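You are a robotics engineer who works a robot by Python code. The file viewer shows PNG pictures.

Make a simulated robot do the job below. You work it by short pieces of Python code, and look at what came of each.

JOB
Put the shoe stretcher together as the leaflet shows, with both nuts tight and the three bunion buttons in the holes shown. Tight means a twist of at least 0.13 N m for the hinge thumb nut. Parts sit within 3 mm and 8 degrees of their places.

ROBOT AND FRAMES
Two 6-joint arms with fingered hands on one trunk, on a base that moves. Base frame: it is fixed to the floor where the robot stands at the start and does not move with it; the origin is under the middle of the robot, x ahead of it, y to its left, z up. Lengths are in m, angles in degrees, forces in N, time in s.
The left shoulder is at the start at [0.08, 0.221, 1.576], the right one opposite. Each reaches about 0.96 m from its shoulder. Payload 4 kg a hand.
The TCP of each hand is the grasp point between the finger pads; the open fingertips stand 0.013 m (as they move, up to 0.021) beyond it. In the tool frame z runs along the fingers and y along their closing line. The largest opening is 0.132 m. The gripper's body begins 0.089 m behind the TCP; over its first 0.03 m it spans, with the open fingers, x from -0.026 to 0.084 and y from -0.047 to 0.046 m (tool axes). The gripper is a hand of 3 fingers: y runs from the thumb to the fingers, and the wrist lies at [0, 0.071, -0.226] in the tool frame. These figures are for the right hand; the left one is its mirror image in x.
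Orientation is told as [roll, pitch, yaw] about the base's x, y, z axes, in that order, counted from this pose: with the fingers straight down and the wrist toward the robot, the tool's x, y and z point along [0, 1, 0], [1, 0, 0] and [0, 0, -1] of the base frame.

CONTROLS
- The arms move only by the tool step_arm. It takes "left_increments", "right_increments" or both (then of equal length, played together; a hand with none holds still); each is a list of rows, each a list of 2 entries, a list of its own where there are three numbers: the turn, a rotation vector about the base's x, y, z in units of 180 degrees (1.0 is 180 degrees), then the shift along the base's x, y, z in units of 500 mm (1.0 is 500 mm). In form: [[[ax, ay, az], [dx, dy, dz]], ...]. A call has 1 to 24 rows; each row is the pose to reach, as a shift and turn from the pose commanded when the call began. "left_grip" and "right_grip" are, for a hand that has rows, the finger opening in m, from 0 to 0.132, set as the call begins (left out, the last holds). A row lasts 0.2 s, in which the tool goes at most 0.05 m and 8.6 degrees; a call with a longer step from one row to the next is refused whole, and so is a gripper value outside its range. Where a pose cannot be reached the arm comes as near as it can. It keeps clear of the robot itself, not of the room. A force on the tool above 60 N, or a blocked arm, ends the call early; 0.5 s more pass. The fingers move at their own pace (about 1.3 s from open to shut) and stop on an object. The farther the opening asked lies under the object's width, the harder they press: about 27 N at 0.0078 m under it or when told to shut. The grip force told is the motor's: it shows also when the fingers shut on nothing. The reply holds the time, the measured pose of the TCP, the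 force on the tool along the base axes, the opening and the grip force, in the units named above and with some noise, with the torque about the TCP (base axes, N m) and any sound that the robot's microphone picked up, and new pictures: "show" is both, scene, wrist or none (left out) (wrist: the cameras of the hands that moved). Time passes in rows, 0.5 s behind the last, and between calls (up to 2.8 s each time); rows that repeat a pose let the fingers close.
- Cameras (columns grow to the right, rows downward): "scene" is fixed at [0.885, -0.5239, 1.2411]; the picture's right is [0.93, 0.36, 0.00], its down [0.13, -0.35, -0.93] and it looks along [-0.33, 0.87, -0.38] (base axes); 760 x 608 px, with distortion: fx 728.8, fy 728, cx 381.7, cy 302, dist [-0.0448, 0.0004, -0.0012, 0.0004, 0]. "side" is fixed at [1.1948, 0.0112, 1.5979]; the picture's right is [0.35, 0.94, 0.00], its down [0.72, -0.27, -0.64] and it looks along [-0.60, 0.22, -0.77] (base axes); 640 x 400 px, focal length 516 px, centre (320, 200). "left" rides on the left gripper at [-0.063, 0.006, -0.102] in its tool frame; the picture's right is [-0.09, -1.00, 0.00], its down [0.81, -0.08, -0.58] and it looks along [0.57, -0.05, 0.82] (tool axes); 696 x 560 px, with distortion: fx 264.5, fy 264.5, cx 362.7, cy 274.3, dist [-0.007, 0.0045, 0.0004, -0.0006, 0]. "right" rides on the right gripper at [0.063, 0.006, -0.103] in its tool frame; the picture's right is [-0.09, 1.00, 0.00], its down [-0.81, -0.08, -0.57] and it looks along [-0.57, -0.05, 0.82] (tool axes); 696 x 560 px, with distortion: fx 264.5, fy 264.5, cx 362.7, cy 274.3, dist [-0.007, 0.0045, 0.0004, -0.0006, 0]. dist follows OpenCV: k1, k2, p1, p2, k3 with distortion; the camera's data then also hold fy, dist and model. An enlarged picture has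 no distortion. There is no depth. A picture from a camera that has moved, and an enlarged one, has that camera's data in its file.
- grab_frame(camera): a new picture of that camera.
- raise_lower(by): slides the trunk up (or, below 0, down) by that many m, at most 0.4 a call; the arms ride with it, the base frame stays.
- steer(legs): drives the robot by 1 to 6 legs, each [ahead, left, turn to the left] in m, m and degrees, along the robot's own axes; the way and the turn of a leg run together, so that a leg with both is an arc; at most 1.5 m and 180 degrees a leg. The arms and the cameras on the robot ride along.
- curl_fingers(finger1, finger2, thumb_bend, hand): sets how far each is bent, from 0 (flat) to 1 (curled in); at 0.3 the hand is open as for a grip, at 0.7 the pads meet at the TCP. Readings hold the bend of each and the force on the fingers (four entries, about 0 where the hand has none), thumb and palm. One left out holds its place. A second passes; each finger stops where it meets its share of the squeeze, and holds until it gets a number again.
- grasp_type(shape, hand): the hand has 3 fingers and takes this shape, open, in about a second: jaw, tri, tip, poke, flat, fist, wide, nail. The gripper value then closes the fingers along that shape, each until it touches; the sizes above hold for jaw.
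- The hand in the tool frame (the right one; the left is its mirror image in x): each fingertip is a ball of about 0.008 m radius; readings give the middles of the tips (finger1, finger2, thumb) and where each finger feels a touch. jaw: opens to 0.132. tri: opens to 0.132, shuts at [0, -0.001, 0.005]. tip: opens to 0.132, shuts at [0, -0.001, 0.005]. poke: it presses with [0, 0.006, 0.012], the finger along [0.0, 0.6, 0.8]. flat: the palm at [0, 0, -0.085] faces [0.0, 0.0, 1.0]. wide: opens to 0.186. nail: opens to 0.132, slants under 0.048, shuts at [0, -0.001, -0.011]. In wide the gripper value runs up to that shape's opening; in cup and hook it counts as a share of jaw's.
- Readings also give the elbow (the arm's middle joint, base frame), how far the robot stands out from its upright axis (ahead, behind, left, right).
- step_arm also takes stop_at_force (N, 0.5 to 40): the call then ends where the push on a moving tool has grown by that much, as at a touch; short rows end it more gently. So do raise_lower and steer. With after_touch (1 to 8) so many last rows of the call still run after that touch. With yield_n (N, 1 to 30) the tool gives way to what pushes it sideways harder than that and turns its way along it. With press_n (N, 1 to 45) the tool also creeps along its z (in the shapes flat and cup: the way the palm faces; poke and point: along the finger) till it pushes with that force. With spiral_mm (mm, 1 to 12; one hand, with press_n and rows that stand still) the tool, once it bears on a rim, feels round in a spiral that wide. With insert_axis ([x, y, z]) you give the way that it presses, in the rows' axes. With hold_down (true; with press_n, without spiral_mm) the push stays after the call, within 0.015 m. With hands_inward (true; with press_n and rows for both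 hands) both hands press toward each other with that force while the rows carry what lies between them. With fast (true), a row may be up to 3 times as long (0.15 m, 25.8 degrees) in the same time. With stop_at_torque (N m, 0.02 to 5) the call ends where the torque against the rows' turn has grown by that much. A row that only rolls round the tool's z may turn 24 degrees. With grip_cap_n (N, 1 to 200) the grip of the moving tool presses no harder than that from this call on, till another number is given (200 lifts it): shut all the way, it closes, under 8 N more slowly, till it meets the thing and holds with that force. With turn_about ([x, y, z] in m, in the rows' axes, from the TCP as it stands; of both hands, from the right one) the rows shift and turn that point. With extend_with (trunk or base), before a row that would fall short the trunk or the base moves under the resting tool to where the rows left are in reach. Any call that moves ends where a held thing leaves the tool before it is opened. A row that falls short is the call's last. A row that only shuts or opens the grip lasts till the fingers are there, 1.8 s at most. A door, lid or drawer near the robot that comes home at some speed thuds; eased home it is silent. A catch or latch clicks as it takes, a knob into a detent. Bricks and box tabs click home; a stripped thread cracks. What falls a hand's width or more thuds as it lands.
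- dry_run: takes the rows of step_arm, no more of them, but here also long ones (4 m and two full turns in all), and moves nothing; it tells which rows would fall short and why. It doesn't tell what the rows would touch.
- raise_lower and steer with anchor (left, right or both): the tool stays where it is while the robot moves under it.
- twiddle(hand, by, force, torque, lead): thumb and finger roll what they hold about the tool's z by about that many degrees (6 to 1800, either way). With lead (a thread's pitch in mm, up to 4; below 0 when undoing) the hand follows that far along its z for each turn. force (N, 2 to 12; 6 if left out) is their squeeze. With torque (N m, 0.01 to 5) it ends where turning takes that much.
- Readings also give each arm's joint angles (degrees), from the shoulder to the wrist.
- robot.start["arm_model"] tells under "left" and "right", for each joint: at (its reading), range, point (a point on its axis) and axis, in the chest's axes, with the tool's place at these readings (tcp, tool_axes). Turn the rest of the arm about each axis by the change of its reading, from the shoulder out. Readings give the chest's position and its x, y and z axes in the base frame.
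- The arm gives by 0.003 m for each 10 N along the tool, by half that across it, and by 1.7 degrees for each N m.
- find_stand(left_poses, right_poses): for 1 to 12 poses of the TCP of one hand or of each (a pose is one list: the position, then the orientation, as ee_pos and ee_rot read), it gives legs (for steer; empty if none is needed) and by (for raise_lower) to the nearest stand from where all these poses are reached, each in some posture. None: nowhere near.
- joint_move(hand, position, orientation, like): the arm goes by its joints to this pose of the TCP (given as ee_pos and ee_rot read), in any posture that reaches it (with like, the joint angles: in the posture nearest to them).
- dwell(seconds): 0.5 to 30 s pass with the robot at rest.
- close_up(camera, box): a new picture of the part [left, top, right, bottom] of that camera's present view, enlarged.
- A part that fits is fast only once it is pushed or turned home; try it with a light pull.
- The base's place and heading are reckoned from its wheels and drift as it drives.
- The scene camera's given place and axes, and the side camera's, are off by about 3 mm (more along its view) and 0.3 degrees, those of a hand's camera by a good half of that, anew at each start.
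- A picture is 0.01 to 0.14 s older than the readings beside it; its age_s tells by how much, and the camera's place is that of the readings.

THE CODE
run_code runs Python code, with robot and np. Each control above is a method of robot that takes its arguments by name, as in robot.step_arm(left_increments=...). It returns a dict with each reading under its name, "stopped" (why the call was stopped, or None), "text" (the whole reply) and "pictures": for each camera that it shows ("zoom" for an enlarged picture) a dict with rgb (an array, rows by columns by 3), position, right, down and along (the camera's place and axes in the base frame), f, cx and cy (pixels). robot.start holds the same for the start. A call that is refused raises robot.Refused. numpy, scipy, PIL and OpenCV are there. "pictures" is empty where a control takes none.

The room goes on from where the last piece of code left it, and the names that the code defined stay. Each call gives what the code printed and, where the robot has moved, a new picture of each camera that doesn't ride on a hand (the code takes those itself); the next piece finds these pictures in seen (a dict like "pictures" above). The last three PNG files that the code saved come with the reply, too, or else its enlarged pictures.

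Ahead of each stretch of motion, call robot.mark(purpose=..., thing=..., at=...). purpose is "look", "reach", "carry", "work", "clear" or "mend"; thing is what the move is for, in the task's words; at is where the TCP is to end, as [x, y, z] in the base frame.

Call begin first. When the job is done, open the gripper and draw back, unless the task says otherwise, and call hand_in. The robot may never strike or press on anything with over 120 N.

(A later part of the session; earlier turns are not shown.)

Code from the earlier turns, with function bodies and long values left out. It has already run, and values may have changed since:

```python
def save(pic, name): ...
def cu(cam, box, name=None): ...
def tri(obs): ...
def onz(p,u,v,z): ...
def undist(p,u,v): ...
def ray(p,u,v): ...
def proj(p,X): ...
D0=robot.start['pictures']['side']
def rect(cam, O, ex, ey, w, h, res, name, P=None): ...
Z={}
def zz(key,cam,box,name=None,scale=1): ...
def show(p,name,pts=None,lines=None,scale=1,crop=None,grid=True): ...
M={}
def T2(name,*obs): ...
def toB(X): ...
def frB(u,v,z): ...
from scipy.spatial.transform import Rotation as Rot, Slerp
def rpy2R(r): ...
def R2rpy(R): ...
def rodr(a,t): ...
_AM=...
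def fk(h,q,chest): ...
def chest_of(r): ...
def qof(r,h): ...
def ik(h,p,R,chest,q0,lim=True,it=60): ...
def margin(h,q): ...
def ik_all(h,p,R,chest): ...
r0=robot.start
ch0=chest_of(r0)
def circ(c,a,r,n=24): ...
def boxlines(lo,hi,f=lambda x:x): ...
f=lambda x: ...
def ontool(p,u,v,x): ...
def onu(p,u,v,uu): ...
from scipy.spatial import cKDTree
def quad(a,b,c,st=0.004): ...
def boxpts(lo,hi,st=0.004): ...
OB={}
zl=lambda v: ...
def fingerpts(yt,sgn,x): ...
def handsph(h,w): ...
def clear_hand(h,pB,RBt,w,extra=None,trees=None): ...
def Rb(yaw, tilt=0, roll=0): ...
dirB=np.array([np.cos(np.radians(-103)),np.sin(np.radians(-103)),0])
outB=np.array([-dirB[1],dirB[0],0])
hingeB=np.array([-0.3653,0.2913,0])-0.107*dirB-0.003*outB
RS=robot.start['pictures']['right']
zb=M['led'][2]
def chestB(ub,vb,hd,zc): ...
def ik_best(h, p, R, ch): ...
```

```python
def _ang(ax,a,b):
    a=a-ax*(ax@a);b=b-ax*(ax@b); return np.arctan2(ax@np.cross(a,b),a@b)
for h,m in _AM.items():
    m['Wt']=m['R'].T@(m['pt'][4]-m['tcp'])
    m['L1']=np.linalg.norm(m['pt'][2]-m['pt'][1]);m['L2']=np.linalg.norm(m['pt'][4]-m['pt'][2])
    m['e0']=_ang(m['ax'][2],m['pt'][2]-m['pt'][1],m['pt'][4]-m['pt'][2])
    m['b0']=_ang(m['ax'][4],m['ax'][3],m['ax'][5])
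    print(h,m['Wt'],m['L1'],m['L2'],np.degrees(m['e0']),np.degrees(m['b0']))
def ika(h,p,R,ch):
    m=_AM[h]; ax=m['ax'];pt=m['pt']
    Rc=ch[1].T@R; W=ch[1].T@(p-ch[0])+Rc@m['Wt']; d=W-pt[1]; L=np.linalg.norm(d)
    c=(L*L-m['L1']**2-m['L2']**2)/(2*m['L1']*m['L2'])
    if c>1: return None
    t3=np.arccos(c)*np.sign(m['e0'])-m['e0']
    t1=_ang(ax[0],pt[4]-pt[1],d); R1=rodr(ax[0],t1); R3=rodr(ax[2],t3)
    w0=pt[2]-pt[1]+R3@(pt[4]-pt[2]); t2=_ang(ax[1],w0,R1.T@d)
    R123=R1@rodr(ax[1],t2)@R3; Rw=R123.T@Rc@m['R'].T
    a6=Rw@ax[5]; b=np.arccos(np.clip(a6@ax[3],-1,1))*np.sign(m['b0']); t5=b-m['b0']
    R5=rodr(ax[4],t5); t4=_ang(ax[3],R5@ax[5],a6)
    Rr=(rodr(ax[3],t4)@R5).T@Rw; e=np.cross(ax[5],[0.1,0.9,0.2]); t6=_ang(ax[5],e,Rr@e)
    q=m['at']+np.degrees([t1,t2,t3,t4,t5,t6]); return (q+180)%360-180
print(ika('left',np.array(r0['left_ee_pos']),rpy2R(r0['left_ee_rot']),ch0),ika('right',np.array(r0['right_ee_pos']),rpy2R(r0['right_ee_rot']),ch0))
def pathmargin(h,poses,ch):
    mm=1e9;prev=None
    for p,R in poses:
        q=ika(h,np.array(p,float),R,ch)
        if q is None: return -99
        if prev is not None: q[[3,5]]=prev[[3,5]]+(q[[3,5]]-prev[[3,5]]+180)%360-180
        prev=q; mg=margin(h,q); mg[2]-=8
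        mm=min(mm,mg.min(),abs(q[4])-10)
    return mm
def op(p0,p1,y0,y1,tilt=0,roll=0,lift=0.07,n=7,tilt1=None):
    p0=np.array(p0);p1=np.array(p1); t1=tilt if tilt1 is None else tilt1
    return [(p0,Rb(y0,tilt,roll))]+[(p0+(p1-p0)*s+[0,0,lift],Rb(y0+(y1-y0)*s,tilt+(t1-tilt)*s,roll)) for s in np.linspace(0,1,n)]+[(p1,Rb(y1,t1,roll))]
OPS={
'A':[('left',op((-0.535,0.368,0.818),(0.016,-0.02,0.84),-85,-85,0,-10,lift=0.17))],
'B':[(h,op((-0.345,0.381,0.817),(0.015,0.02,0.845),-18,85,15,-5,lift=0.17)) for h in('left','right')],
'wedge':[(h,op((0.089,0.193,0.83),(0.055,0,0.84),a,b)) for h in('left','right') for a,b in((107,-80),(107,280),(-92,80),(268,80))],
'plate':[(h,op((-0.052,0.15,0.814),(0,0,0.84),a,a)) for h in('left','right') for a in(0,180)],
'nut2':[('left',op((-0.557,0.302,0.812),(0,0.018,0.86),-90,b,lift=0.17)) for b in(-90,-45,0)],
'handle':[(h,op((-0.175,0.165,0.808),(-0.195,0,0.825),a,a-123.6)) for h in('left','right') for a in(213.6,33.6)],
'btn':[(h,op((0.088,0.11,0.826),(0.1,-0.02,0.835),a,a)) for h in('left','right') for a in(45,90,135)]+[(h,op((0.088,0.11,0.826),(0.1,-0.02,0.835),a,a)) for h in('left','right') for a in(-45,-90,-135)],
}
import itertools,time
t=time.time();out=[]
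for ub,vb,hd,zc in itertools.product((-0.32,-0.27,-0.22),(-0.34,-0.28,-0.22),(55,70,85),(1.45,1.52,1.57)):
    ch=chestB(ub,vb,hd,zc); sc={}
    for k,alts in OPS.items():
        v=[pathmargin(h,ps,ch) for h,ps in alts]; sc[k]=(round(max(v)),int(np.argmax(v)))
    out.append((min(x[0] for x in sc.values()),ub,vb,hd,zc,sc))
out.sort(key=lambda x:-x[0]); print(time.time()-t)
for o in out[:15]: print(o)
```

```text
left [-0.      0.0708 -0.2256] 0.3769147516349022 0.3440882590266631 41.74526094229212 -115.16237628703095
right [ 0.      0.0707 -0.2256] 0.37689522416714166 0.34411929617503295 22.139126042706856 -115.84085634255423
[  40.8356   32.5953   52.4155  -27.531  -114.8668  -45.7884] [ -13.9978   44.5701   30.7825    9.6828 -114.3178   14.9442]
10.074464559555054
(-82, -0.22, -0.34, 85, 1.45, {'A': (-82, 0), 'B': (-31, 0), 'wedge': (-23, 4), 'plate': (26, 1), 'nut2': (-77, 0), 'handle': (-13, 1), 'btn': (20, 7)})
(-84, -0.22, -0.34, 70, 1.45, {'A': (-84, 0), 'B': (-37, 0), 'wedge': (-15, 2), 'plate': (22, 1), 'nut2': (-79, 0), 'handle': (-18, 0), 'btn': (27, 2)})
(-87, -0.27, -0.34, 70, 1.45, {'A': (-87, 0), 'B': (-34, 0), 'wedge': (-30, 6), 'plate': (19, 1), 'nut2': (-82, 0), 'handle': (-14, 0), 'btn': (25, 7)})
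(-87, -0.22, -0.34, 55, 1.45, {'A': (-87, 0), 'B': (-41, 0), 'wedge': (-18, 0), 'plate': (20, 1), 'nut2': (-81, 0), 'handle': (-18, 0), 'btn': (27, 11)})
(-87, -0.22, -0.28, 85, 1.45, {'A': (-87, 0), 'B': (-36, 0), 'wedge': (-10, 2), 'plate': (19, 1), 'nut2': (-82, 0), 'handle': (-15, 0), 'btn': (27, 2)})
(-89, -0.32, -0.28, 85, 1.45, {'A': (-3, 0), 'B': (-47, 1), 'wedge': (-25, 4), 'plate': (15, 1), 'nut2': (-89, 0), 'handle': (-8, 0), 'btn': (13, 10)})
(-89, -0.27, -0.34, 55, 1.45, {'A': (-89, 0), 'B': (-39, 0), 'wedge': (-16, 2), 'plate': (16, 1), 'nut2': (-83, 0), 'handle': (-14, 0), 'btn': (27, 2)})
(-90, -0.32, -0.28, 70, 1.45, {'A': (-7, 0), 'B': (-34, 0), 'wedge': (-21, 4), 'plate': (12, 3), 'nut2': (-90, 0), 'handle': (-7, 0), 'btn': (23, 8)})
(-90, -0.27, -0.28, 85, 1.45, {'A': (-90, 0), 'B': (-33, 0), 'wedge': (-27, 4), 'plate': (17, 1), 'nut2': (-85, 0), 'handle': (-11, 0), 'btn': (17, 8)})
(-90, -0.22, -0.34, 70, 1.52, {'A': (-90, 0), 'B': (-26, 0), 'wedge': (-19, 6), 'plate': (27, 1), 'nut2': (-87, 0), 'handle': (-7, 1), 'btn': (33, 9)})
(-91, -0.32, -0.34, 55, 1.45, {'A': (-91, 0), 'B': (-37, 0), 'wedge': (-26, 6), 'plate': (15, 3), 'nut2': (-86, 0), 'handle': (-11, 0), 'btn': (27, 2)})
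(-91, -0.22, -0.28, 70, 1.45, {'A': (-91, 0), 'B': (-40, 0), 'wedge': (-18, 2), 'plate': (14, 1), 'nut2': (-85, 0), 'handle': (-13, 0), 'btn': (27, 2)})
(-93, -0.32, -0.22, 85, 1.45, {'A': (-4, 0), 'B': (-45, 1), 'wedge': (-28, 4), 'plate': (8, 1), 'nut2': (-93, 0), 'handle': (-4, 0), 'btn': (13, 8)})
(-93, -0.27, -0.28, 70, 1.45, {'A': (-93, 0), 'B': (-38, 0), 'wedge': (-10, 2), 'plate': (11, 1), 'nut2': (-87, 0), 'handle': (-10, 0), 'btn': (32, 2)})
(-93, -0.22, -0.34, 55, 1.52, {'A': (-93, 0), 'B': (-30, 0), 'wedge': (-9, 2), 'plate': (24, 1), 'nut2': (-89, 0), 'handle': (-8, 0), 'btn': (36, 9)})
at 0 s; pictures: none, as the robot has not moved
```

```python
def pm2(h,poses,ch):
    mm=1e9;prev=None
    for i,(p,R) in enumerate(poses):
        q=ika(h,np.array(p,float),R,ch)
        if q is None: return -99
        if prev is not None: q[[3,5]]=prev[[3,5]]+(q[[3,5]]-prev[[3,5]]+180)%360-180
        prev=q; mg=margin(h,q); mg[2]-=8
        if 1<i<len(poses)-2: mg[4]+=25
        mm=min(mm,mg.min(),abs(q[4])-10)
    return mm
def op(p0,p1,y0,y1,tilt=0,roll=0,lift=0.06,lift1=0.05,n=4,tilt1=None):
    p0=np.array(p0);p1=np.array(p1); t1=tilt if tilt1 is None else tilt1
    return [(p0,Rb(y0,tilt,roll))]+[(p0+(p1-p0)*s+[0,0,lift+(lift1-lift)*s],Rb(y0+(y1-y0)*s,tilt+(t1-tilt)*s,roll)) for s in np.linspace(0,1,n)]+[(p1,Rb(y1,t1,roll))]
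OPS={
'A':[('left',op((-0.535,0.368,0.818),(0.016,-0.02,0.84),-87,-90,0,-8,lift=0.2))],
'B':[(h,op((-0.345,0.381,0.817),(0.015,0.02,0.845),-18,85,12,-5,lift=0.2)) for h in('left','right')],
'wedge':[(h,op((0.089,0.193,0.83),(0.055,0,0.84),a,b)) for h in('right',) for a,b in((107,-80),(107,280),(-92,80),(268,80))],
'nut2':[('left',op((-0.557,0.302,0.812),(0,0.018,0.86),-84,b,lift=0.2,lift1=0.02)) for b in(-90,180)],
'handle':[(h,op((-0.175,0.165,0.808),(-0.195,0,0.825),a,a-123.6,lift1=0.02)) for h in('left','right') for a in(213.6,33.6)],
}
t=time.time();out=[]
ZC=(1.36,1.43,1.50,1.57)
for us,vs_,hd in itertools.product((-0.66,-0.62,-0.58,-0.54),(-0.2,-0.14,-0.08,-0.02),(55,70,85,100)):
    c,s=np.cos(np.radians(hd)),np.sin(np.radians(hd)); ub=us-0.08*c+0.221*s; vb=vs_-0.08*s-0.221*c
    if vb>-0.2: continue
    sc={}
    for k,alts in OPS.items():
        v=np.array([[pm2(h,ps,chestB(ub,vb,hd,zc)) for h,ps in alts] for zc in ZC]); i,j=np.unravel_index(v.argmax(),v.shape); sc[k]=(round(v.max()),int(j),ZC[i])
    out.append((min(x[0] for x in sc.values()),us,vs_,round(ub,3),round(vb,3),hd,sc))
out.sort(key=lambda x:-x[0]); print(time.time()-t)
for o in out[:25]: print(o)
```

```text
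6.8377602100372314
(0, -0.62, -0.2, np.float64(-0.388), np.float64(-0.24), 100, {'A': (2, 0, 1.36), 'B': (0, 1, 1.57), 'wedge': (10, 0, 1.57), 'nut2': (6, 1, 1.5), 'handle': (3, 2, 1.57)})
(-1, -0.58, -0.2, np.float64(-0.348), np.float64(-0.24), 100, {'A': (-1, 0, 1.43), 'B': (-1, 1, 1.57), 'wedge': (7, 0, 1.57), 'nut2': (1, 1, 1.5), 'handle': (7, 0, 1.57)})
(-4, -0.54, -0.2, np.float64(-0.308), np.float64(-0.24), 100, {'A': (-4, 0, 1.5), 'B': (-2, 1, 1.57), 'wedge': (4, 0, 1.57), 'nut2': (-3, 1, 1.57), 'handle': (13, 0, 1.57)})
(-5, -0.54, -0.2, np.float64(-0.327), np.float64(-0.299), 85, {'A': (-5, 0, 1.5), 'B': (-3, 0, 1.36), 'wedge': (-4, 0, 1.5), 'nut2': (-3, 1, 1.57), 'handle': (13, 0, 1.57)})
(-5, -0.54, -0.08, np.float64(-0.36), np.float64(-0.231), 70, {'A': (-5, 0, 1.5), 'B': (0, 0, 1.43), 'wedge': (-2, 0, 1.5), 'nut2': (-4, 1, 1.57), 'handle': (1, 2, 1.57)})
(-5, -0.54, -0.02, np.float64(-0.405), np.float64(-0.212), 55, {'A': (-5, 0, 1.5), 'B': (-5, 0, 1.43), 'wedge': (-2, 2, 1.57), 'nut2': (-4, 1, 1.57), 'handle': (2, 1, 1.57)})
(-7, -0.54, -0.14, np.float64(-0.36), np.float64(-0.291), 70, {'A': (-5, 0, 1.5), 'B': (-7, 0, 1.36), 'wedge': (-5, 2, 1.57), 'nut2': (-4, 1, 1.57), 'handle': (4, 0, 1.57)})
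(-7, -0.54, -0.14, np.float64(-0.327), np.float64(-0.239), 85, {'A': (-5, 0, 1.5), 'B': (-7, 0, 1.36), 'wedge': (5, 0, 1.57), 'nut2': (-3, 1, 1.57), 'handle': (4, 0, 1.57)})
(-8, -0.54, -0.08, np.float64(-0.405), np.float64(-0.272), 55, {'A': (-5, 0, 1.5), 'B': (0, 0, 1.43), 'wedge': (-8, 0, 1.36), 'nut2': (-4, 1, 1.57), 'handle': (1, 2, 1.57)})
(-11, -0.54, -0.2, np.float64(-0.36), np.float64(-0.351), 70, {'A': (-5, 0, 1.5), 'B': (-3, 0, 1.36), 'wedge': (-11, 0, 1.36), 'nut2': (-3, 1, 1.57), 'handle': (14, 0, 1.57)})
(-13, -0.58, -0.02, np.float64(-0.445), np.float64(-0.212), 55, {'A': (0, 0, 1.43), 'B': (-13, 0, 1.36), 'wedge': (0, 2, 1.57), 'nut2': (4, 0, 1.5), 'handle': (0, 3, 1.5)})
(-14, -0.62, -0.14, np.float64(-0.407), np.float64(-0.239), 85, {'A': (2, 0, 1.36), 'B': (-14, 1, 1.5), 'wedge': (10, 0, 1.57), 'nut2': (7, 1, 1.5), 'handle': (1, 2, 1.57)})
(-15, -0.58, -0.14, np.float64(-0.367), np.float64(-0.239), 85, {'A': (-1, 0, 1.43), 'B': (-15, 1, 1.5), 'wedge': (8, 0, 1.57), 'nut2': (3, 1, 1.57), 'handle': (2, 2, 1.57)})
(-22, -0.62, -0.02, np.float64(-0.485), np.float64(-0.212), 55, {'A': (3, 0, 1.36), 'B': (-22, 1, 1.43), 'wedge': (-7, 0, 1.36), 'nut2': (0, 0, 1.43), 'handle': (0, 2, 1.57)})
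(-22, -0.54, -0.14, np.float64(-0.405), np.float64(-0.332), 55, {'A': (-5, 0, 1.5), 'B': (-7, 0, 1.36), 'wedge': (-22, 2, 1.43), 'nut2': (-4, 1, 1.57), 'handle': (4, 0, 1.57)})
(-25, -0.62, -0.08, np.float64(-0.44), np.float64(-0.231), 70, {'A': (2, 0, 1.36), 'B': (-25, 1, 1.43), 'wedge': (5, 0, 1.5), 'nut2': (6, 0, 1.43), 'handle': (0, 2, 1.57)})
(-26, -0.62, -0.2, np.float64(-0.407), np.float64(-0.299), 85, {'A': (2, 0, 1.36), 'B': (-26, 1, 1.43), 'wedge': (3, 0, 1.5), 'nut2': (6, 1, 1.5), 'handle': (1, 0, 1.5)})
(-27, -0.58, -0.08, np.float64(-0.4), np.float64(-0.231), 70, {'A': (-1, 0, 1.43), 'B': (-27, 1, 1.43), 'wedge': (1, 0, 1.5), 'nut2': (4, 1, 1.57), 'handle': (0, 2, 1.57)})
(-28, -0.58, -0.2, np.float64(-0.367), np.float64(-0.299), 85, {'A': (-1, 0, 1.43), 'B': (-28, 1, 1.43), 'wedge': (-1, 0, 1.5), 'nut2': (1, 1, 1.5), 'handle': (7, 0, 1.57)})
(-35, -0.62, -0.14, np.float64(-0.44), np.float64(-0.291), 70, {'A': (2, 0, 1.36), 'B': (-35, 1, 1.36), 'wedge': (0, 0, 1.43), 'nut2': (7, 1, 1.5), 'handle': (0, 2, 1.57)})
(-37, -0.58, -0.14, np.float64(-0.4), np.float64(-0.291), 70, {'A': (-1, 0, 1.43), 'B': (-37, 1, 1.36), 'wedge': (-3, 2, 1.57), 'nut2': (3, 1, 1.57), 'handle': (0, 2, 1.57)})
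(-99, -0.66, -0.2, np.float64(-0.525), np.float64(-0.392), 55, {'A': (-99, 0, 1.36), 'B': (-99, 0, 1.36), 'wedge': (-99, 0, 1.36), 'nut2': (7, 1, 1.43), 'handle': (-2, 0, 1.5)})
(-99, -0.66, -0.2, np.float64(-0.48), np.float64(-0.351), 70, {'A': (-99, 0, 1.36), 'B': (-99, 0, 1.36), 'wedge': (-19, 2, 1.43), 'nut2': (7, 1, 1.43), 'handle': (3, 2, 1.57)})
(-99, -0.66, -0.2, np.float64(-0.447), np.float64(-0.299), 85, {'A': (-99, 0, 1.36), 'B': (-24, 1, 1.43), 'wedge': (0, 2, 1.57), 'nut2': (7, 1, 1.43), 'handle': (7, 3, 1.57)})
(-99, -0.66, -0.2, np.float64(-0.428), np.float64(-0.24), 100, {'A': (-99, 0, 1.36), 'B': (2, 1, 1.57), 'wedge': (13, 0, 1.57), 'nut2': (7, 1, 1.43), 'handle': (4, 3, 1.57)})
at 0 s; pictures: none, as the robot has not moved
```

```python
from scipy.ndimage import map_coordinates
def build_sdf(OB,keys=None):
    allp=np.vstack([v for k,v in OB.items() if keys is None or k in keys]); t=cKDTree(allp)
    g=[np.arange(-0.8,-0.1,0.004),np.arange(0.0,0.5,0.004),np.arange(0.79,1.25,0.004)]
    G=np.stack(np.meshgrid(*g,indexing='ij'),-1)
    d=t.query(G.reshape(-1,3),distance_upper_bound=0.09,workers=-1)[0].reshape(G.shape[:3]); d[np.isinf(d)]=0.09
    return d.astype(np.float32)
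OB['wall']=quad((-1.0,0.468,0.8),(0.3,0.468,0.8),(-1.0,0.468,1.5),0.008)
OB['board']=boxpts((-0.373,0.071,0.8),(-0.285,0.234,0.818))
t=time.time(); SDF=build_sdf(OB); print(time.time()-t)
TREES={k:cKDTree(v) for k,v in OB.items()}
def sdf(C): return map_coordinates(SDF,((C-np.array([-0.8,0,0.79]))/0.004).T,order=1,mode='constant',cval=0.09)
def armsph(h,p,R,ch):
    q=ika(h,p,R,ch)
    if q is None: return None,None
    _,_,pts,axs=fk(h,q,ch); W=pts[4]
    S=[[*(W+s*axs[4]),0.05] for s in(-0.02,0,0.02)]+[[*(W-s*axs[3]),0.05] for s in(0.04,0.08,0.12,0.17,0.22,0.27)]+[[*pts[2],0.07]]
    return np.array(S),q
_HS={}
def clr(h,p,R,w,ch,part=None):
    key=(h,round(w,3))
    if key not in _HS: _HS[key]=handsph(h,w)
    S=_HS[key]; A,q=armsph(h,p,R,ch)
    if A is None: return np.full(len(S),-0.05),None
    C=np.vstack([p+S[:,:3]@R.T,A[:,:3]]); rad=np.r_[S[:,3],A[:,3]]
    if part is not None: C=np.vstack([C,p+part[:,:3]@R.T]); rad=np.r_[rad,part[:,3]]
    return sdf(C)-rad,q
for st in [(-0.48,-0.22,90,1.52),(-0.5,-0.2,90,1.55),(-0.5,-0.18,90,1.575),(-0.52,-0.18,90,1.575),(-0.52,-0.2,85,1.55)]:
    ch=chestB(*st); print(st)
    for n,h,p,R in [('A','left',(-0.535,0.368,0.818),Rb(-90,0,-8)),('Aup','left',(-0.535,0.39,1.02),Rb(-90,0,0)),('B','right',(-0.345,0.381,0.817),Rb(-15,12,-5)),('Bpl','right',(0.015,0.02,0.85),Rb(88,12,-5)),('Bpl hi','right',(0.015,0.02,0.89),Rb(88,12,-5)),('Bpl hi t6','right',(0.015,0.02,0.89),Rb(88,6,-5))]:
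        d,q=clr(h,np.array(p),R,0.048,ch); print('  ',n,d.min().round(4),None if q is None else q.round(0))
```

```text
17.483450174331665
(-0.48, -0.22, 90, 1.52)
   A -0.0354 [ -19.   23.   49.  -15.  -43. -152.]
   Aup 0.0115 [ -20.   18.   90.  -13.  -70. -160.]
   B 0.0093 [ -6.  17.  57.  35. -56.  91.]
   Bpl 0.02 [  57.    1.   83.  -25. -112.  -64.]
   Bpl hi 0.02 [  57.    0.   91.  -26. -119.  -67.]
   Bpl hi t6 0.02 [  55.   -3.   95.  -27. -116.  -62.]
(-0.5, -0.2, 90, 1.55)
   A -0.0435 [ -22.   24.   42.  -19.  -38. -145.]
   Aup 0.0115 [ -23.   15.   89.  -16.  -67. -156.]
   B 0.0093 [ -4.  15.  54.  38. -53.  85.]
   Bpl 0.02 [  61.    3.   76.  -26. -106.  -65.]
   Bpl hi 0.02 [  61.    2.   84.  -27. -112.  -68.]
   Bpl hi t6 0.02 [  59.   -1.   88.  -28. -110.  -64.]
(-0.5, -0.18, 90, 1.575)
   A -0.0466 [ -23.   23.   39.  -22.  -34. -141.]
   Aup 0.0115 [ -24.   12.   89.  -17.  -65. -154.]
   B 0.0093 [ -4.  14.  51.  40. -50.  82.]
   Bpl 0.02 [  64.    3.   71.  -26. -101.  -66.]
   Bpl hi 0.02 [  64.    1.   81.  -27. -107.  -69.]
   Bpl hi t6 0.02 [  62.   -2.   85.  -28. -105.  -65.]
(-0.52, -0.18, 90, 1.575)
   A -0.0436 [ -26.   26.   35.  -24.  -33. -137.]
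   Aup 0.0115 [ -26.   13.   88.  -18.  -65. -152.]
   B 0.0093 [ -1.  14.  51.  40. -52.  80.]
   Bpl 0.02 [  65.    6.   68.  -27. -100.  -66.]
   Bpl hi 0.02 [  65.    4.   77.  -28. -106.  -70.]
   Bpl hi t6 0.02 [  64.    1.   82.  -29. -104.  -66.]
(-0.52, -0.2, 85, 1.55)
   A -0.0442 [ -20.   21.   47.  -20.  -40. -143.]
   Aup 0.0115 [ -20.   13.   92.  -17.  -69. -154.]
   B 0.0093 [ -7.  19.  48.  39. -53.  82.]
   Bpl 0.02 [  55.    7.   71.  -25. -106.  -63.]
   Bpl hi 0.02 [  55.    5.   80.  -26. -112.  -67.]
   Bpl hi t6 0.02 [  53.    2.   85.  -27. -110.  -62.]
at 0 s; pictures: none, as the robot has not moved
```

```python
def armsph(h,p,R,ch):
    q=ika(h,p,R,ch)
    if q is None: return None,None
    _,_,pts,axs=fk(h,q,ch); W=pts[4]; b=pts[3]-W; b/=np.linalg.norm(b)
    S=[[*(W+s*axs[4]),0.05] for s in(-0.02,0,0.02)]+[[*(W+s*b),0.05] for s in(0.04,0.08,0.12,0.17,0.22,0.27)]+[[*pts[2],0.07]]
    return np.array(S),q
ch=chestB(-0.5,-0.2,90,1.56)
hingeA=np.array([-0.551,0.370,0]); 
for s in(0.01,0.015,0.02,0.03,0.04):
    bb=[]
    for yaw in(-100,-95,-90,-85):
      for tilt in range(-10,16,5):
        for roll in(-10,-5,0,5):
            d,q=clr('left',hingeA+[s,-0.003,0.817],Rb(yaw,tilt,roll),0.05,ch); bb.append((round(float(d.min()),4),yaw,tilt,roll))
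    bb.sort(reverse=True); print('A',s,bb[:4],[b for b in bb if b[3]>=0][:2])
for s in(0.01,0.015,0.02,0.03,0.04):
    bb=[]
    for yaw in(-20,-15,-10,-5):
      for tilt in range(0,21,4):
        for roll in(-10,-5,0,5):
            d,q=clr('right',hingeB+s*dirB+outB*0.003+[0,0,0.817],Rb(yaw,tilt,roll),0.048,ch); bb.append((round(float(d.min()),4),yaw,tilt,roll))
    bb.sort(reverse=True); print('B',s,bb[:4],[b for b in bb if b[3]>=0][:2])
```

```text
A 0.01 [(0.0182, -100, 0, -5), (0.016, -95, 0, -5), (0.015, -90, -5, -10), (0.0145, -90, 0, -10)] [(0.0128, -100, 0, 0), (0.0071, -95, 0, 0)]
A 0.015 [(0.0179, -90, 0, -10), (0.0157, -100, 0, -5), (0.0155, -95, 0, -10), (0.0153, -95, 0, -5)] [(0.0117, -100, 0, 0), (0.0109, -95, 5, 0)]
A 0.02 [(0.0186, -90, 0, -10), (0.018, -95, 0, -10), (0.0163, -100, 0, -10), (0.0162, -95, 5, -5)] [(0.0141, -100, 5, 0), (0.0114, -95, 5, 0)]
A 0.03 [(0.0162, -100, 5, -5), (0.0151, -85, 5, -10), (0.0151, -95, 5, -5), (0.0138, -90, 5, -10)] [(0.0114, -95, 10, 0), (0.0104, -100, 5, 0)]
A 0.04 [(0.0141, -95, 10, -5), (0.0119, -90, 10, -5), (0.0117, -95, 10, 0), (0.0117, -100, 5, -10)] [(0.0117, -95, 10, 0), (0.0112, -100, 10, 0)]
B 0.01 [(0.0104, -20, 12, -10), (0.0094, -20, 16, -5), (0.0088, -15, 12, -10), (0.0086, -20, 12, -5)] [(0.0053, -20, 20, 0), (0.0037, -20, 16, 0)]
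B 0.015 [(0.0095, -20, 12, -5), (0.0091, -15, 12, -5), (0.0079, -20, 12, -10), (0.0067, -20, 16, -5)] [(0.006, -20, 20, 0), (0.0041, -20, 16, 0)]
B 0.02 [(0.0098, -20, 12, -5), (0.009, -15, 12, -5), (0.008, -10, 12, -5), (0.0072, -20, 8, -10)] [(0.0046, -20, 16, 0), (0.0038, -20, 20, 0)]
B 0.03 [(0.0094, -20, 8, -5), (0.0081, -15, 8, -5), (0.0072, -10, 8, -5), (0.0065, -5, 8, -5)] [(0.0043, -20, 12, 0), (0.0037, -15, 16, 0)]
B 0.04 [(0.0073, -15, 4, -5), (0.0058, -10, 4, -5), (0.0057, -20, 4, -5), (0.0046, -5, 4, -5)] [(0.0027, -20, 8, 0), (0.0021, -15, 12, 0)]
at 0 s; pictures: none, as the robot has not moved
```

```python
ps=[robot.grab_frame(camera='right')['pictures']['right'] for i in range(6)]
print(np.array([p['position'] for p in ps])); print(np.array([p['along'] for p in ps]))
LAST=robot.start
def pose(h,r=None):
    r=r or LAST; return np.array(r[h+'_ee_pos'],float),rpy2R(r[h+'_ee_rot'])
def dense_path(way,n=60):
    # way: list of (p,R); smooth (pchip) through the way points
    from scipy.interpolate import PchipInterpolator
    from scipy.spatial.transform import RotationSpline
    P=np.array([w[0] for w in way]); Rr=Rot.from_matrix([w[1] for w in way])
    seg=[max(np.linalg.norm(P[i+1]-P[i])/0.05,np.degrees((Rr[i+1]*Rr[i].inv()).magnitude())/8.6,1e-4) for i in range(len(way)-1)]
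    s=np.r_[0,np.cumsum(seg)]; t=np.linspace(0,s[-1],n*len(way))
    return PchipInterpolator(s,P)(t),Slerp(s,Rr)(t)
def timed(way,vmax=0.04,wmax=8.0,n=None,ease=True):
    P,Rr=dense_path(way)
    c=np.maximum(np.linalg.norm(np.diff(P,axis=0),axis=1)/vmax,np.degrees((Rr[1:]*Rr[:-1].inv()).magnitude())/wmax)+1e-9
    s=np.r_[0,np.cumsum(c)]; L=s[-1]
    k=int(np.ceil(L+(1.5 if ease else 0))) if n is None else n; k=max(k,1)
    w=np.ones(k)
    if ease and k>=3:
        spare=k-L
        e=[0.45,0.8] if spare>=1.5 and k>=5 else ([0.6] if spare>=0.8 else [])
        for i,x in enumerate(e): w[i]=x; w[-1-i]=x
    tt=np.cumsum(w)/w.sum()*L
    return [(np.array([np.interp(t,s,P[:,j]) for j in range(3)]),r.as_matrix()) for t,r in zip(tt,Slerp(s,Rr)(np.clip(tt,0,L)))]
def rows_of(start,poses):
    p0,R0_=start; out=[];prev=np.zeros(3)
    for p,R in poses:
        rv=Rot.from_matrix(R@R0_.T).as_rotvec()
        a=np.linalg.norm(rv)
        if a>1e-6:
            alt=rv*(1-2*np.pi/a)
            if np.linalg.norm(alt-prev)<np.linalg.norm(rv-prev): rv=alt
        prev=rv; out.append([(rv/np.pi).tolist(),((p-p0)/0.5).tolist()])
    return out
def brief(r):
    print('t',r.get('time'),'stopped',r.get('stopped'))
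    for h in('left','right'):
        print(' ',h,r[h+'_ee_pos'],r[h+'_ee_rot'],'F',r[h+'_force'],'M',r[h+'_moment'],'w',r[h+'_gripper_width'],'g',r[h+'_grasp_force'],'q',r[h+'_joint angles'])
    print('  base',r['robot x, y, heading'],'chest z',r['chest position'][2])
    for l in r['text'].split('\n'):
        if ':' not in l or not (l.startswith('left_') or l.startswith('right_') or l.split(':')[0] in('time','trunk travel left (down, up)','robot x, y, heading','stands out','chest position','chest axes')): print('  >',l)
def Ry(yaw,lean=(0,0)): return rpy2R([lean[0],lean[1],yaw])
pl,Rl=pose('left');pr,Rr_=pose('right')
wl=[(pl,Rl),(pl+[-0.005,-0.005,0.035],Ry(-25)),(np.array([0.42,0.45,1.07]),Ry(-75)),(np.array([0.39,0.27,1.08]),Ry(-130)),(np.array([0.37,0.13,1.08]),Ry(-178))]
wr=[(pr,Rr_),(np.array([0.585,-0.085,1.005]),Ry(-35)),(np.array([0.49,-0.12,1.07]),Ry(-103))]
PL=timed(wl,n=24,wmax=8.4);PR=timed(wr,n=24)
for (a,b),(c,d) in list(zip(PL,PR))[::3]+[(PL[-1],PR[-1])]: print(ika('left',a,b,ch0).round(0),ika('right',c,d,ch0).round(0))
rl=rows_of((pl,Rl),PL);rr=rows_of((pr,Rr_),PR)
print(robot.dry_run(left_increments=rl,right_increments=rr)['text'])
```

```text
[[ 0.6095 -0.0105  1.0877]
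 [ 0.6095 -0.0105  1.0877]
 [ 0.6095 -0.0105  1.0877]
 [ 0.6095 -0.0105  1.0877]
 [ 0.6095 -0.0105  1.0877]
 [ 0.6095 -0.0105  1.0877]]
[[-0.0525 -0.5734 -0.8176]
 [-0.0525 -0.5734 -0.8176]
 [-0.0525 -0.5734 -0.8176]
 [-0.0525 -0.5734 -0.8176]
 [-0.0525 -0.5734 -0.8176]
 [-0.0525 -0.5734 -0.8176]]
[  41.   32.   55.  -29. -115.  -50.] [ -14.   44.   32.   11. -115.   17.]
[  39.   25.   70.  -38. -111.  -73.] [ -12.   39.   42.   19. -117.   30.]
[  34.   15.   90.  -42. -106.  -95.] [ -10.   34.   52.   27. -117.   45.]
[  25.    4.  107.  -41. -102. -110.] [  -9.   29.   63.   34. -115.   59.]
[  16.   -5.  119.  -37.  -95. -122.] [  -7.   23.   73.   38. -112.   73.]
[   4.  -13.  127.  -32.  -89. -131.] [  -6.   18.   84.   41. -108.   87.]
[  -8.  -18.  131.  -27.  -83. -140.] [  -5.   12.   94.   41. -103.  100.]
[ -19.  -20.  133.  -20.  -78. -151.] [ -5.   6. 104.  39. -98. 112.]
[ -23.  -20.  133.  -16.  -76. -156.] [ -5.   4. 108.  38. -96. 117.]
right hand would fall short: row 3, 4, 5, 6, 7, 8, 9, 10, 11, 12 (row 3: joint 5 at its end (1 is at the shoulder); short by 0.006 m and 5.0 degrees; another posture of the arm reaches the last pose; with extend_with the robot looks for a place from which the rows are in reach)
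left fingertips at the last pose, as now bent (base frame): [[0.295, 0.139, 1.076], [0.296, 0.115, 1.076], [0.444, 0.132, 1.077]]
right fingertips at the last pose, as now bent (base frame): [[0.483, -0.195, 1.067], [0.46, -0.19, 1.067], [0.505, -0.048, 1.068]]
at 0 s; pictures: scene, side
```

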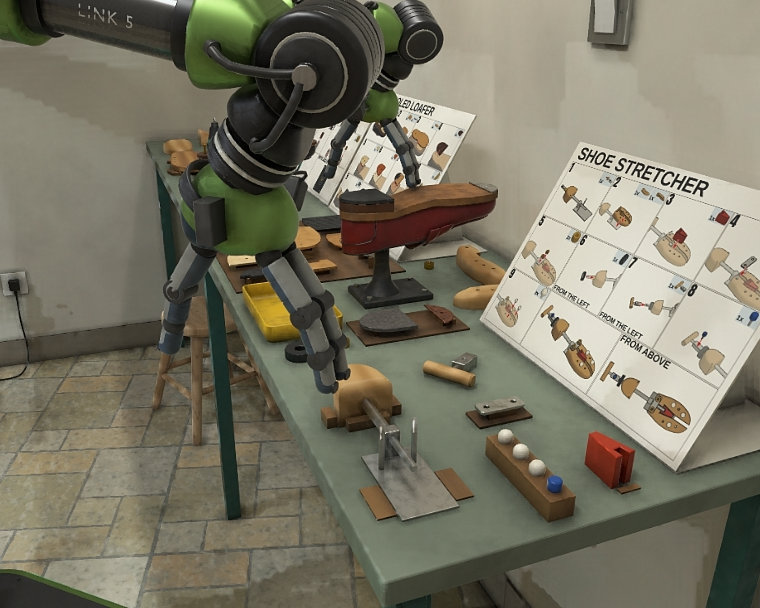

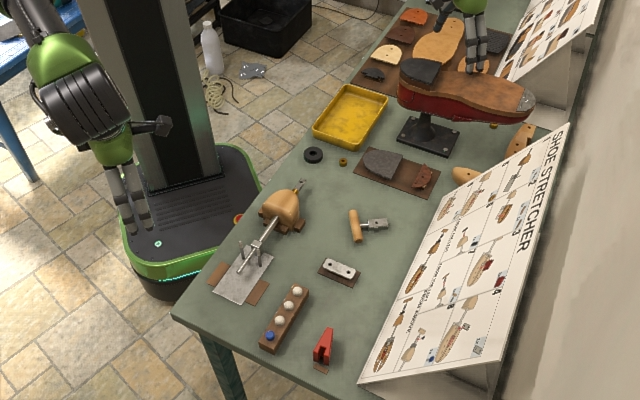

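```python
Rz=lambda a:Rot.from_euler('z',a,degrees=True).as_matrix()
RBg=Rb(-13,11,-5)
wl=[(pl,Rl),(pl+[-0.005,-0.005,0.035],Ry(-25)),(np.array([0.43,0.45,1.07]),Ry(-75)),(np.array([0.43,0.27,1.085]),Ry(-130)),(np.array([0.44,0.12,1.09]),Ry(-179))]
wr=[(pr,Rr_),(np.array([0.585,-0.085,1.0]),Rot.from_euler('y',-7,degrees=True).as_matrix()@Ry(-30)),(np.array([0.48,-0.12,1.075]),Rz(-90)@RBg)]
PL=timed(wl,n=24,wmax=8.4);PR=timed(wr,n=24)
rl=rows_of((pl,Rl),PL);rr=rows_of((pr,Rr_),PR)
tx=robot.dry_run(left_increments=rl,right_increments=rr)['text']; print(tx)
if 'fall short' not in tx:
    robot.mark(purpose='reach',thing='the toe halves',at=frB(-0.37,0.28,1.075).tolist())
    LAST=robot.step_arm(left_increments=rl,right_increments=rr,left_grip=0.05,right_grip=0.048); brief(LAST)
    print(LAST['left_fingertips'],LAST['right_fingertips'],LAST['right_bend'])
    zz('s_h2','scene',[0,0,380,304],'a.png'); zz('d_h2','side',[100,0,400,200],'b.png',scale=1.5)
```

```text
right hand would fall short: row 2, 3, 4, 5, 6, 7, 8, 9, 10, 11 (row 2: joint 5 at its end (1 is at the shoulder); short by 0.004 m and 4.0 degrees; another posture of the arm reaches the last pose; with extend_with the robot looks for a place from which the rows are in reach)
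left fingertips at the last pose, as now bent (base frame): [[0.365, 0.13, 1.086], [0.366, 0.106, 1.086], [0.514, 0.12, 1.087]]
right fingertips at the last pose, as now bent (base frame): [[0.474, -0.196, 1.081], [0.451, -0.191, 1.076], [0.496, -0.048, 1.067]]
at 0 s; pictures: scene, side
```

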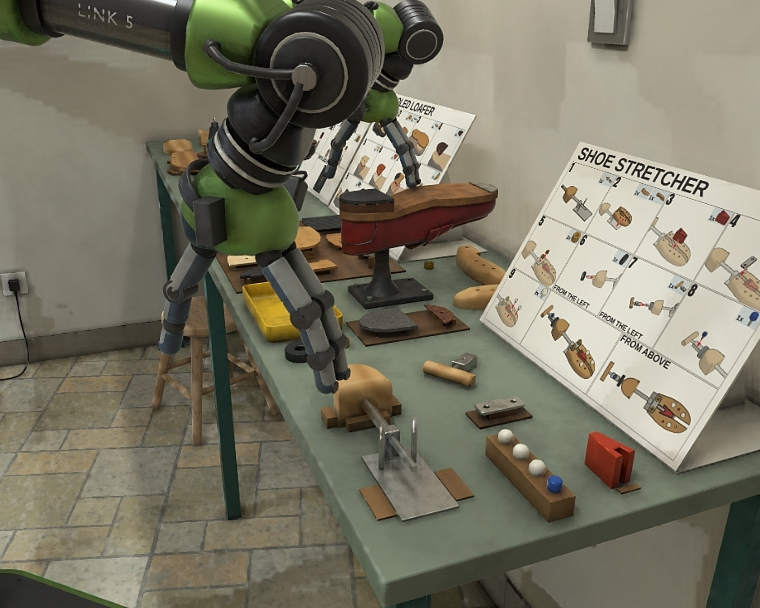

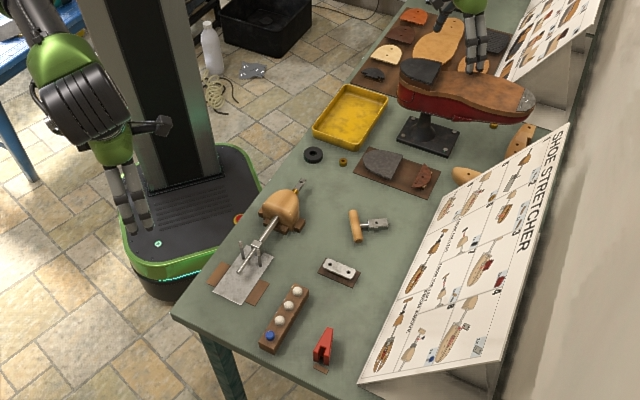

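```python
for i,(c,d) in enumerate(PR[:14]): print(i+1,ika('right',c,d,ch0).round(1))
for i,(c,d) in enumerate(PL[:6]): print(i+1,ika('left',c,d,ch0).round(1))
for lean in (-3,-6,-9,-12):
    R=Rot.from_euler('y',lean,degrees=True).as_matrix()@Ry(-20); p=np.array([0.585,-0.085,1.0])
    print(lean,ika('right',p,R,ch0).round(1),robot.dry_run(right_increments=rows_of((pr,Rr_),[(p,R)]))['text'][:200])
```

```text
1 [ -13.7   43.    34.    11.  -115.1   17. ]
2 [ -13.3   40.5   39.    13.2 -116.1   20.7]
3 [ -12.7   37.7   44.6   16.  -116.8   25.3]
4 [ -12.2   35.1   49.6   18.6 -117.    29.9]
5 [ -11.7   32.6   54.4   21.  -116.7   34.5]
6 [ -11.2   30.3   58.8   23.3 -116.2   39.1]
7 [ -10.8   28.    63.1   25.3 -115.4   43.6]
8 [ -10.4   26.    66.8   27.2 -114.4   48.2]
9 [ -10.    24.2   70.1   29.  -113.3   52.8]
10 [  -9.7   22.4   73.5   30.6 -112.2   57.3]
11 [  -9.4   20.6   76.8   31.9 -110.8   61.8]
12 [  -9.1   18.7   80.2   33.  -109.4   66.2]
13 [  -8.9   16.9   83.5   33.9 -107.9   70.6]
14 [  -8.7   15.    86.8   34.5 -106.2   74.9]
1 [  40.5   31.5   55.1  -29.5 -114.7  -49.8]
2 [  40.    29.7   59.8  -32.6 -114.1  -56.9]
3 [  39.4   27.4   65.3  -35.8 -112.6  -65.5]
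4 [  38.8   25.2   70.4  -38.3 -110.5  -73.6]
5 [  37.7   22.5   76.2  -40.  -108.6  -81.3]
6 [  35.9   19.1   82.9  -41.1 -107.1  -88.3]
-3 [ -11.3   31.6   57.    22.  -119.3   36.5] right hand would fall short: row 1 (row 1: joint 5 at its end (1 is at the shoulder); short by 0.026 m and 19.0 degrees; no clear posture reaches the last pose from here; it does with the base 0.212 m
-6 [ -11.6   29.1   61.5   21.3 -118.4   36.4] right hand would fall short: row 1 (row 1: joint 5 at its end (1 is at the shoulder); short by 0.026 m and 20.0 degrees; no clear posture reaches the last pose from here; it does with the base 0.212 m
-9 [ -11.8   26.8   65.6   20.6 -117.2   36.2] right hand would fall short: row 1 (row 1: joint 5 at its end (1 is at the shoulder); short by 0.026 m and 22.0 degrees; no clear posture reaches the last pose from here; it does with the base 0.0 m a
-12 [ -12.1   24.6   69.3   19.8 -115.7   35.9] right hand would fall short: row 1 (row 1: joint 5 at its end (1 is at the shoulder); short by 0.026 m and 23.0 degrees; no clear posture reaches the last pose from here; it does with the base 0.0 m a
at 0 s; pictures: scene, side
```

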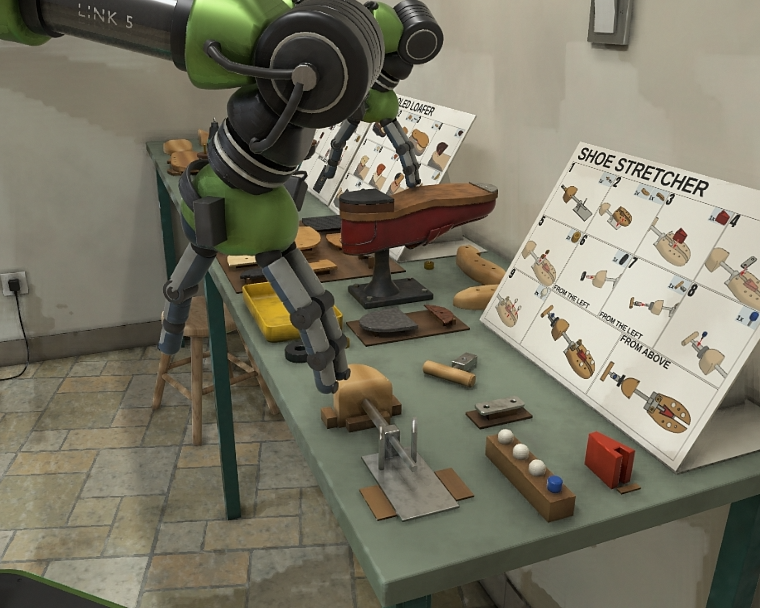

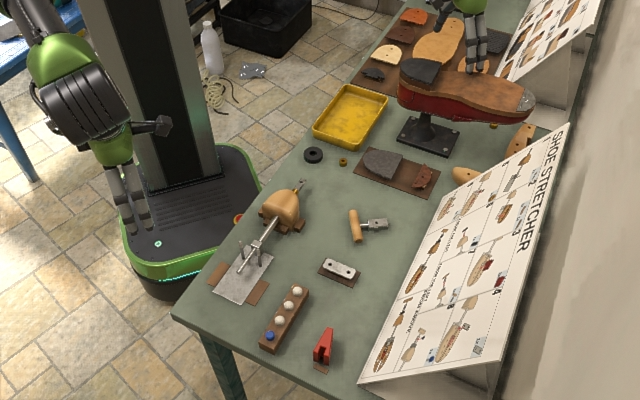

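```python
wr=[(pr,Rr_),(np.array([0.602,-0.078,0.987]),Rot.from_euler('y',-3,degrees=True).as_matrix()@Ry(-30)),(np.array([0.565,-0.095,1.015]),Rot.from_euler('y',-7,degrees=True).as_matrix()@Ry(-65)),(np.array([0.48,-0.12,1.075]),Rz(-90)@RBg)]
PR=timed(wr,n=24); print([ika('right',c,d,ch0)[4].round(1) for c,d in PR])
rr=rows_of((pr,Rr_),PR)
tx=robot.dry_run(left_increments=rl,right_increments=rr)['text']; print(tx)
if 'fall short' not in tx:
    robot.mark(purpose='reach',thing='the toe halves',at=frB(-0.37,0.28,1.075).tolist())
    LAST=robot.step_arm(left_increments=rl,right_increments=rr,left_grip=0.05,right_grip=0.048); brief(LAST)
    print(LAST['left_fingertips'],LAST['right_fingertips'],LAST['right_bend'])
    zz('s_h2','scene',[0,0,380,304],'a.png'); zz('d_h2','side',[100,0,400,200],'b.png',scale=1.5)
```

```text
[np.float64(-114.4), np.float64(-114.5), np.float64(-114.5), np.float64(-114.1), np.float64(-113.6), np.float64(-112.8), np.float64(-111.8), np.float64(-110.7), np.float64(-109.8), np.float64(-109.0), np.float64(-108.1), np.float64(-107.0), np.float64(-105.8), np.float64(-104.4), np.float64(-102.8), np.float64(-101.1), np.float64(-99.4), np.float64(-97.7), np.float64(-96.0), np.float64(-94.4), np.float64(-92.9), np.float64(-91.5), np.float64(-90.4), np.float64(-89.8)]
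every row is in reach
left fingertips at the last pose, as now bent (base frame): [[0.365, 0.13, 1.086], [0.366, 0.106, 1.086], [0.514, 0.12, 1.087]]
right fingertips at the last pose, as now bent (base frame): [[0.474, -0.196, 1.081], [0.451, -0.191, 1.076], [0.496, -0.048, 1.067]]
t 6.0 stopped None
  left [0.4391, 0.1181, 1.0904] [0.0, -0.2, -179.1] F [0.6, 0.3, -0.8] M [-0.01, 0.01, -0.02] w 0.0503 g 0.1 q [-19.9, -8.5, 0.0, 124.9, -13.5, -78.7, -161.0]
  right [0.4782, -0.1208, 1.0779] [11.1, -5.0, -102.7] F [-0.3, 0.5, 0.0] M [-0.04, 0.03, -0.02] w 0.0479 g 0.0 q [-10.0, -2.8, 0.0, 117.0, 28.1, -90.0, 114.4]
  base [-0.0001, 0.0026, 0.1] chest z 1.5764
  > left joints allow a turn about the tool's z of: [10.0, -70.0]
  > right joints allow a turn about the tool's z of: [50.0, -40.0]
[[-0.0121, 0.0328, 0.0055], [0.012, 0.0319, 0.0058], [0.0008, -0.0337, 0.0048]] [[0.0122, 0.0322, 0.0054], [-0.0124, 0.0317, 0.0043], [0.0, -0.0333, 0.0043]] [0.55, 0.55, 0.55]
at 6 s; pictures: scene, side, a.png, b.png
```

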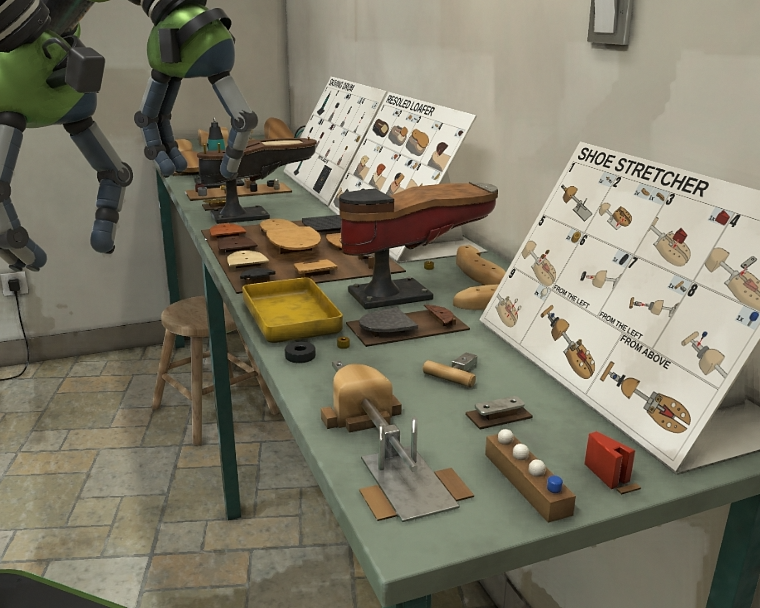

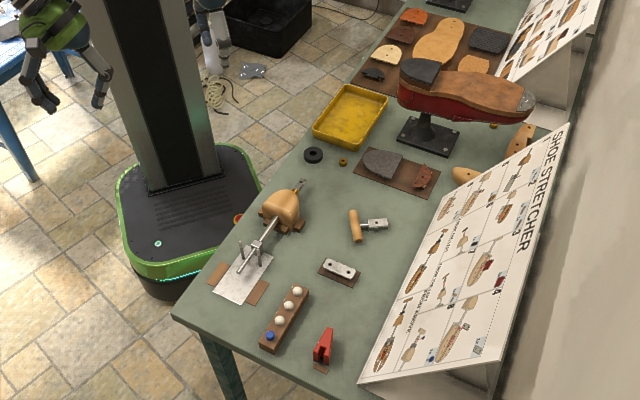

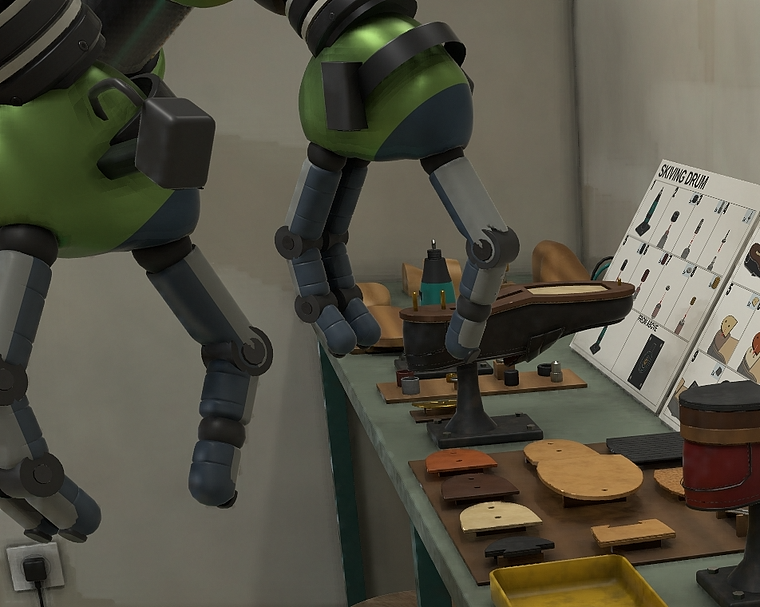

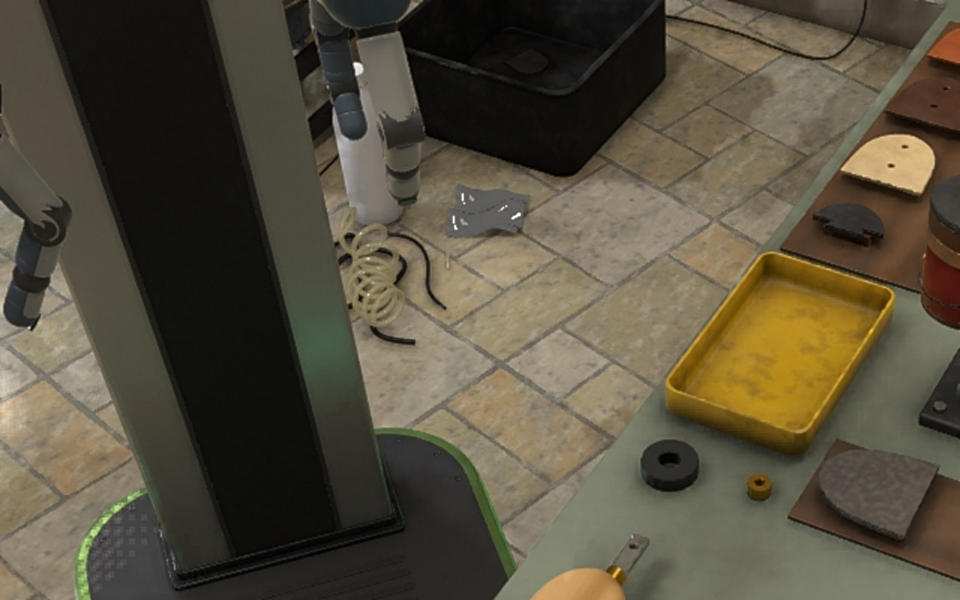

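```python
zz('s_wheel','scene',[270,310,396,410],'a.png')
zz('s_lf','scene',[125,70,265,182])
P,R=pose('left'); Pc=P+np.array([-0.0025,-0.0036,0])
tips=[Pc+R@np.array(t) for t in LAST['left_fingertips']]
S=handsph('left',0.05)
show(Z['s_lf'],'b.png',pts=tips,lines=[[Pc+R@s[:3] for s in S[i:i+15]] for i in(0,15,30)])
sh=Z['s_h2']
for n,(u,v,x) in dict(f_pip=(287,243,0.024),f_dip=(307,309,0.023),t_pip=(485,248,0.012),t_dip=(472,310,0),t_tip=(463,342,0),f_tip=(341,340,0.012),f_base=(325,158,0.012),t_base=(442,162,0)).items(): print(n,ontool(sh,u,v,x))
zz('d_heel2','side',[270,140,376,206],'c.png',scale=1.5)
```

```text
f_pip [ 0.024   0.0477 -0.0464]
f_dip [ 0.023   0.0409 -0.0128]
t_pip [ 0.012  -0.0615 -0.048 ]
t_dip [ 0.     -0.0442 -0.014 ]
t_tip [ 0.     -0.0373  0.0032]
f_tip [0.012  0.0299 0.0048]
f_base [ 0.012   0.0276 -0.0881]
t_base [ 0.     -0.0331 -0.0872]
at 6 s; pictures: a.png, b.png, c.png
```

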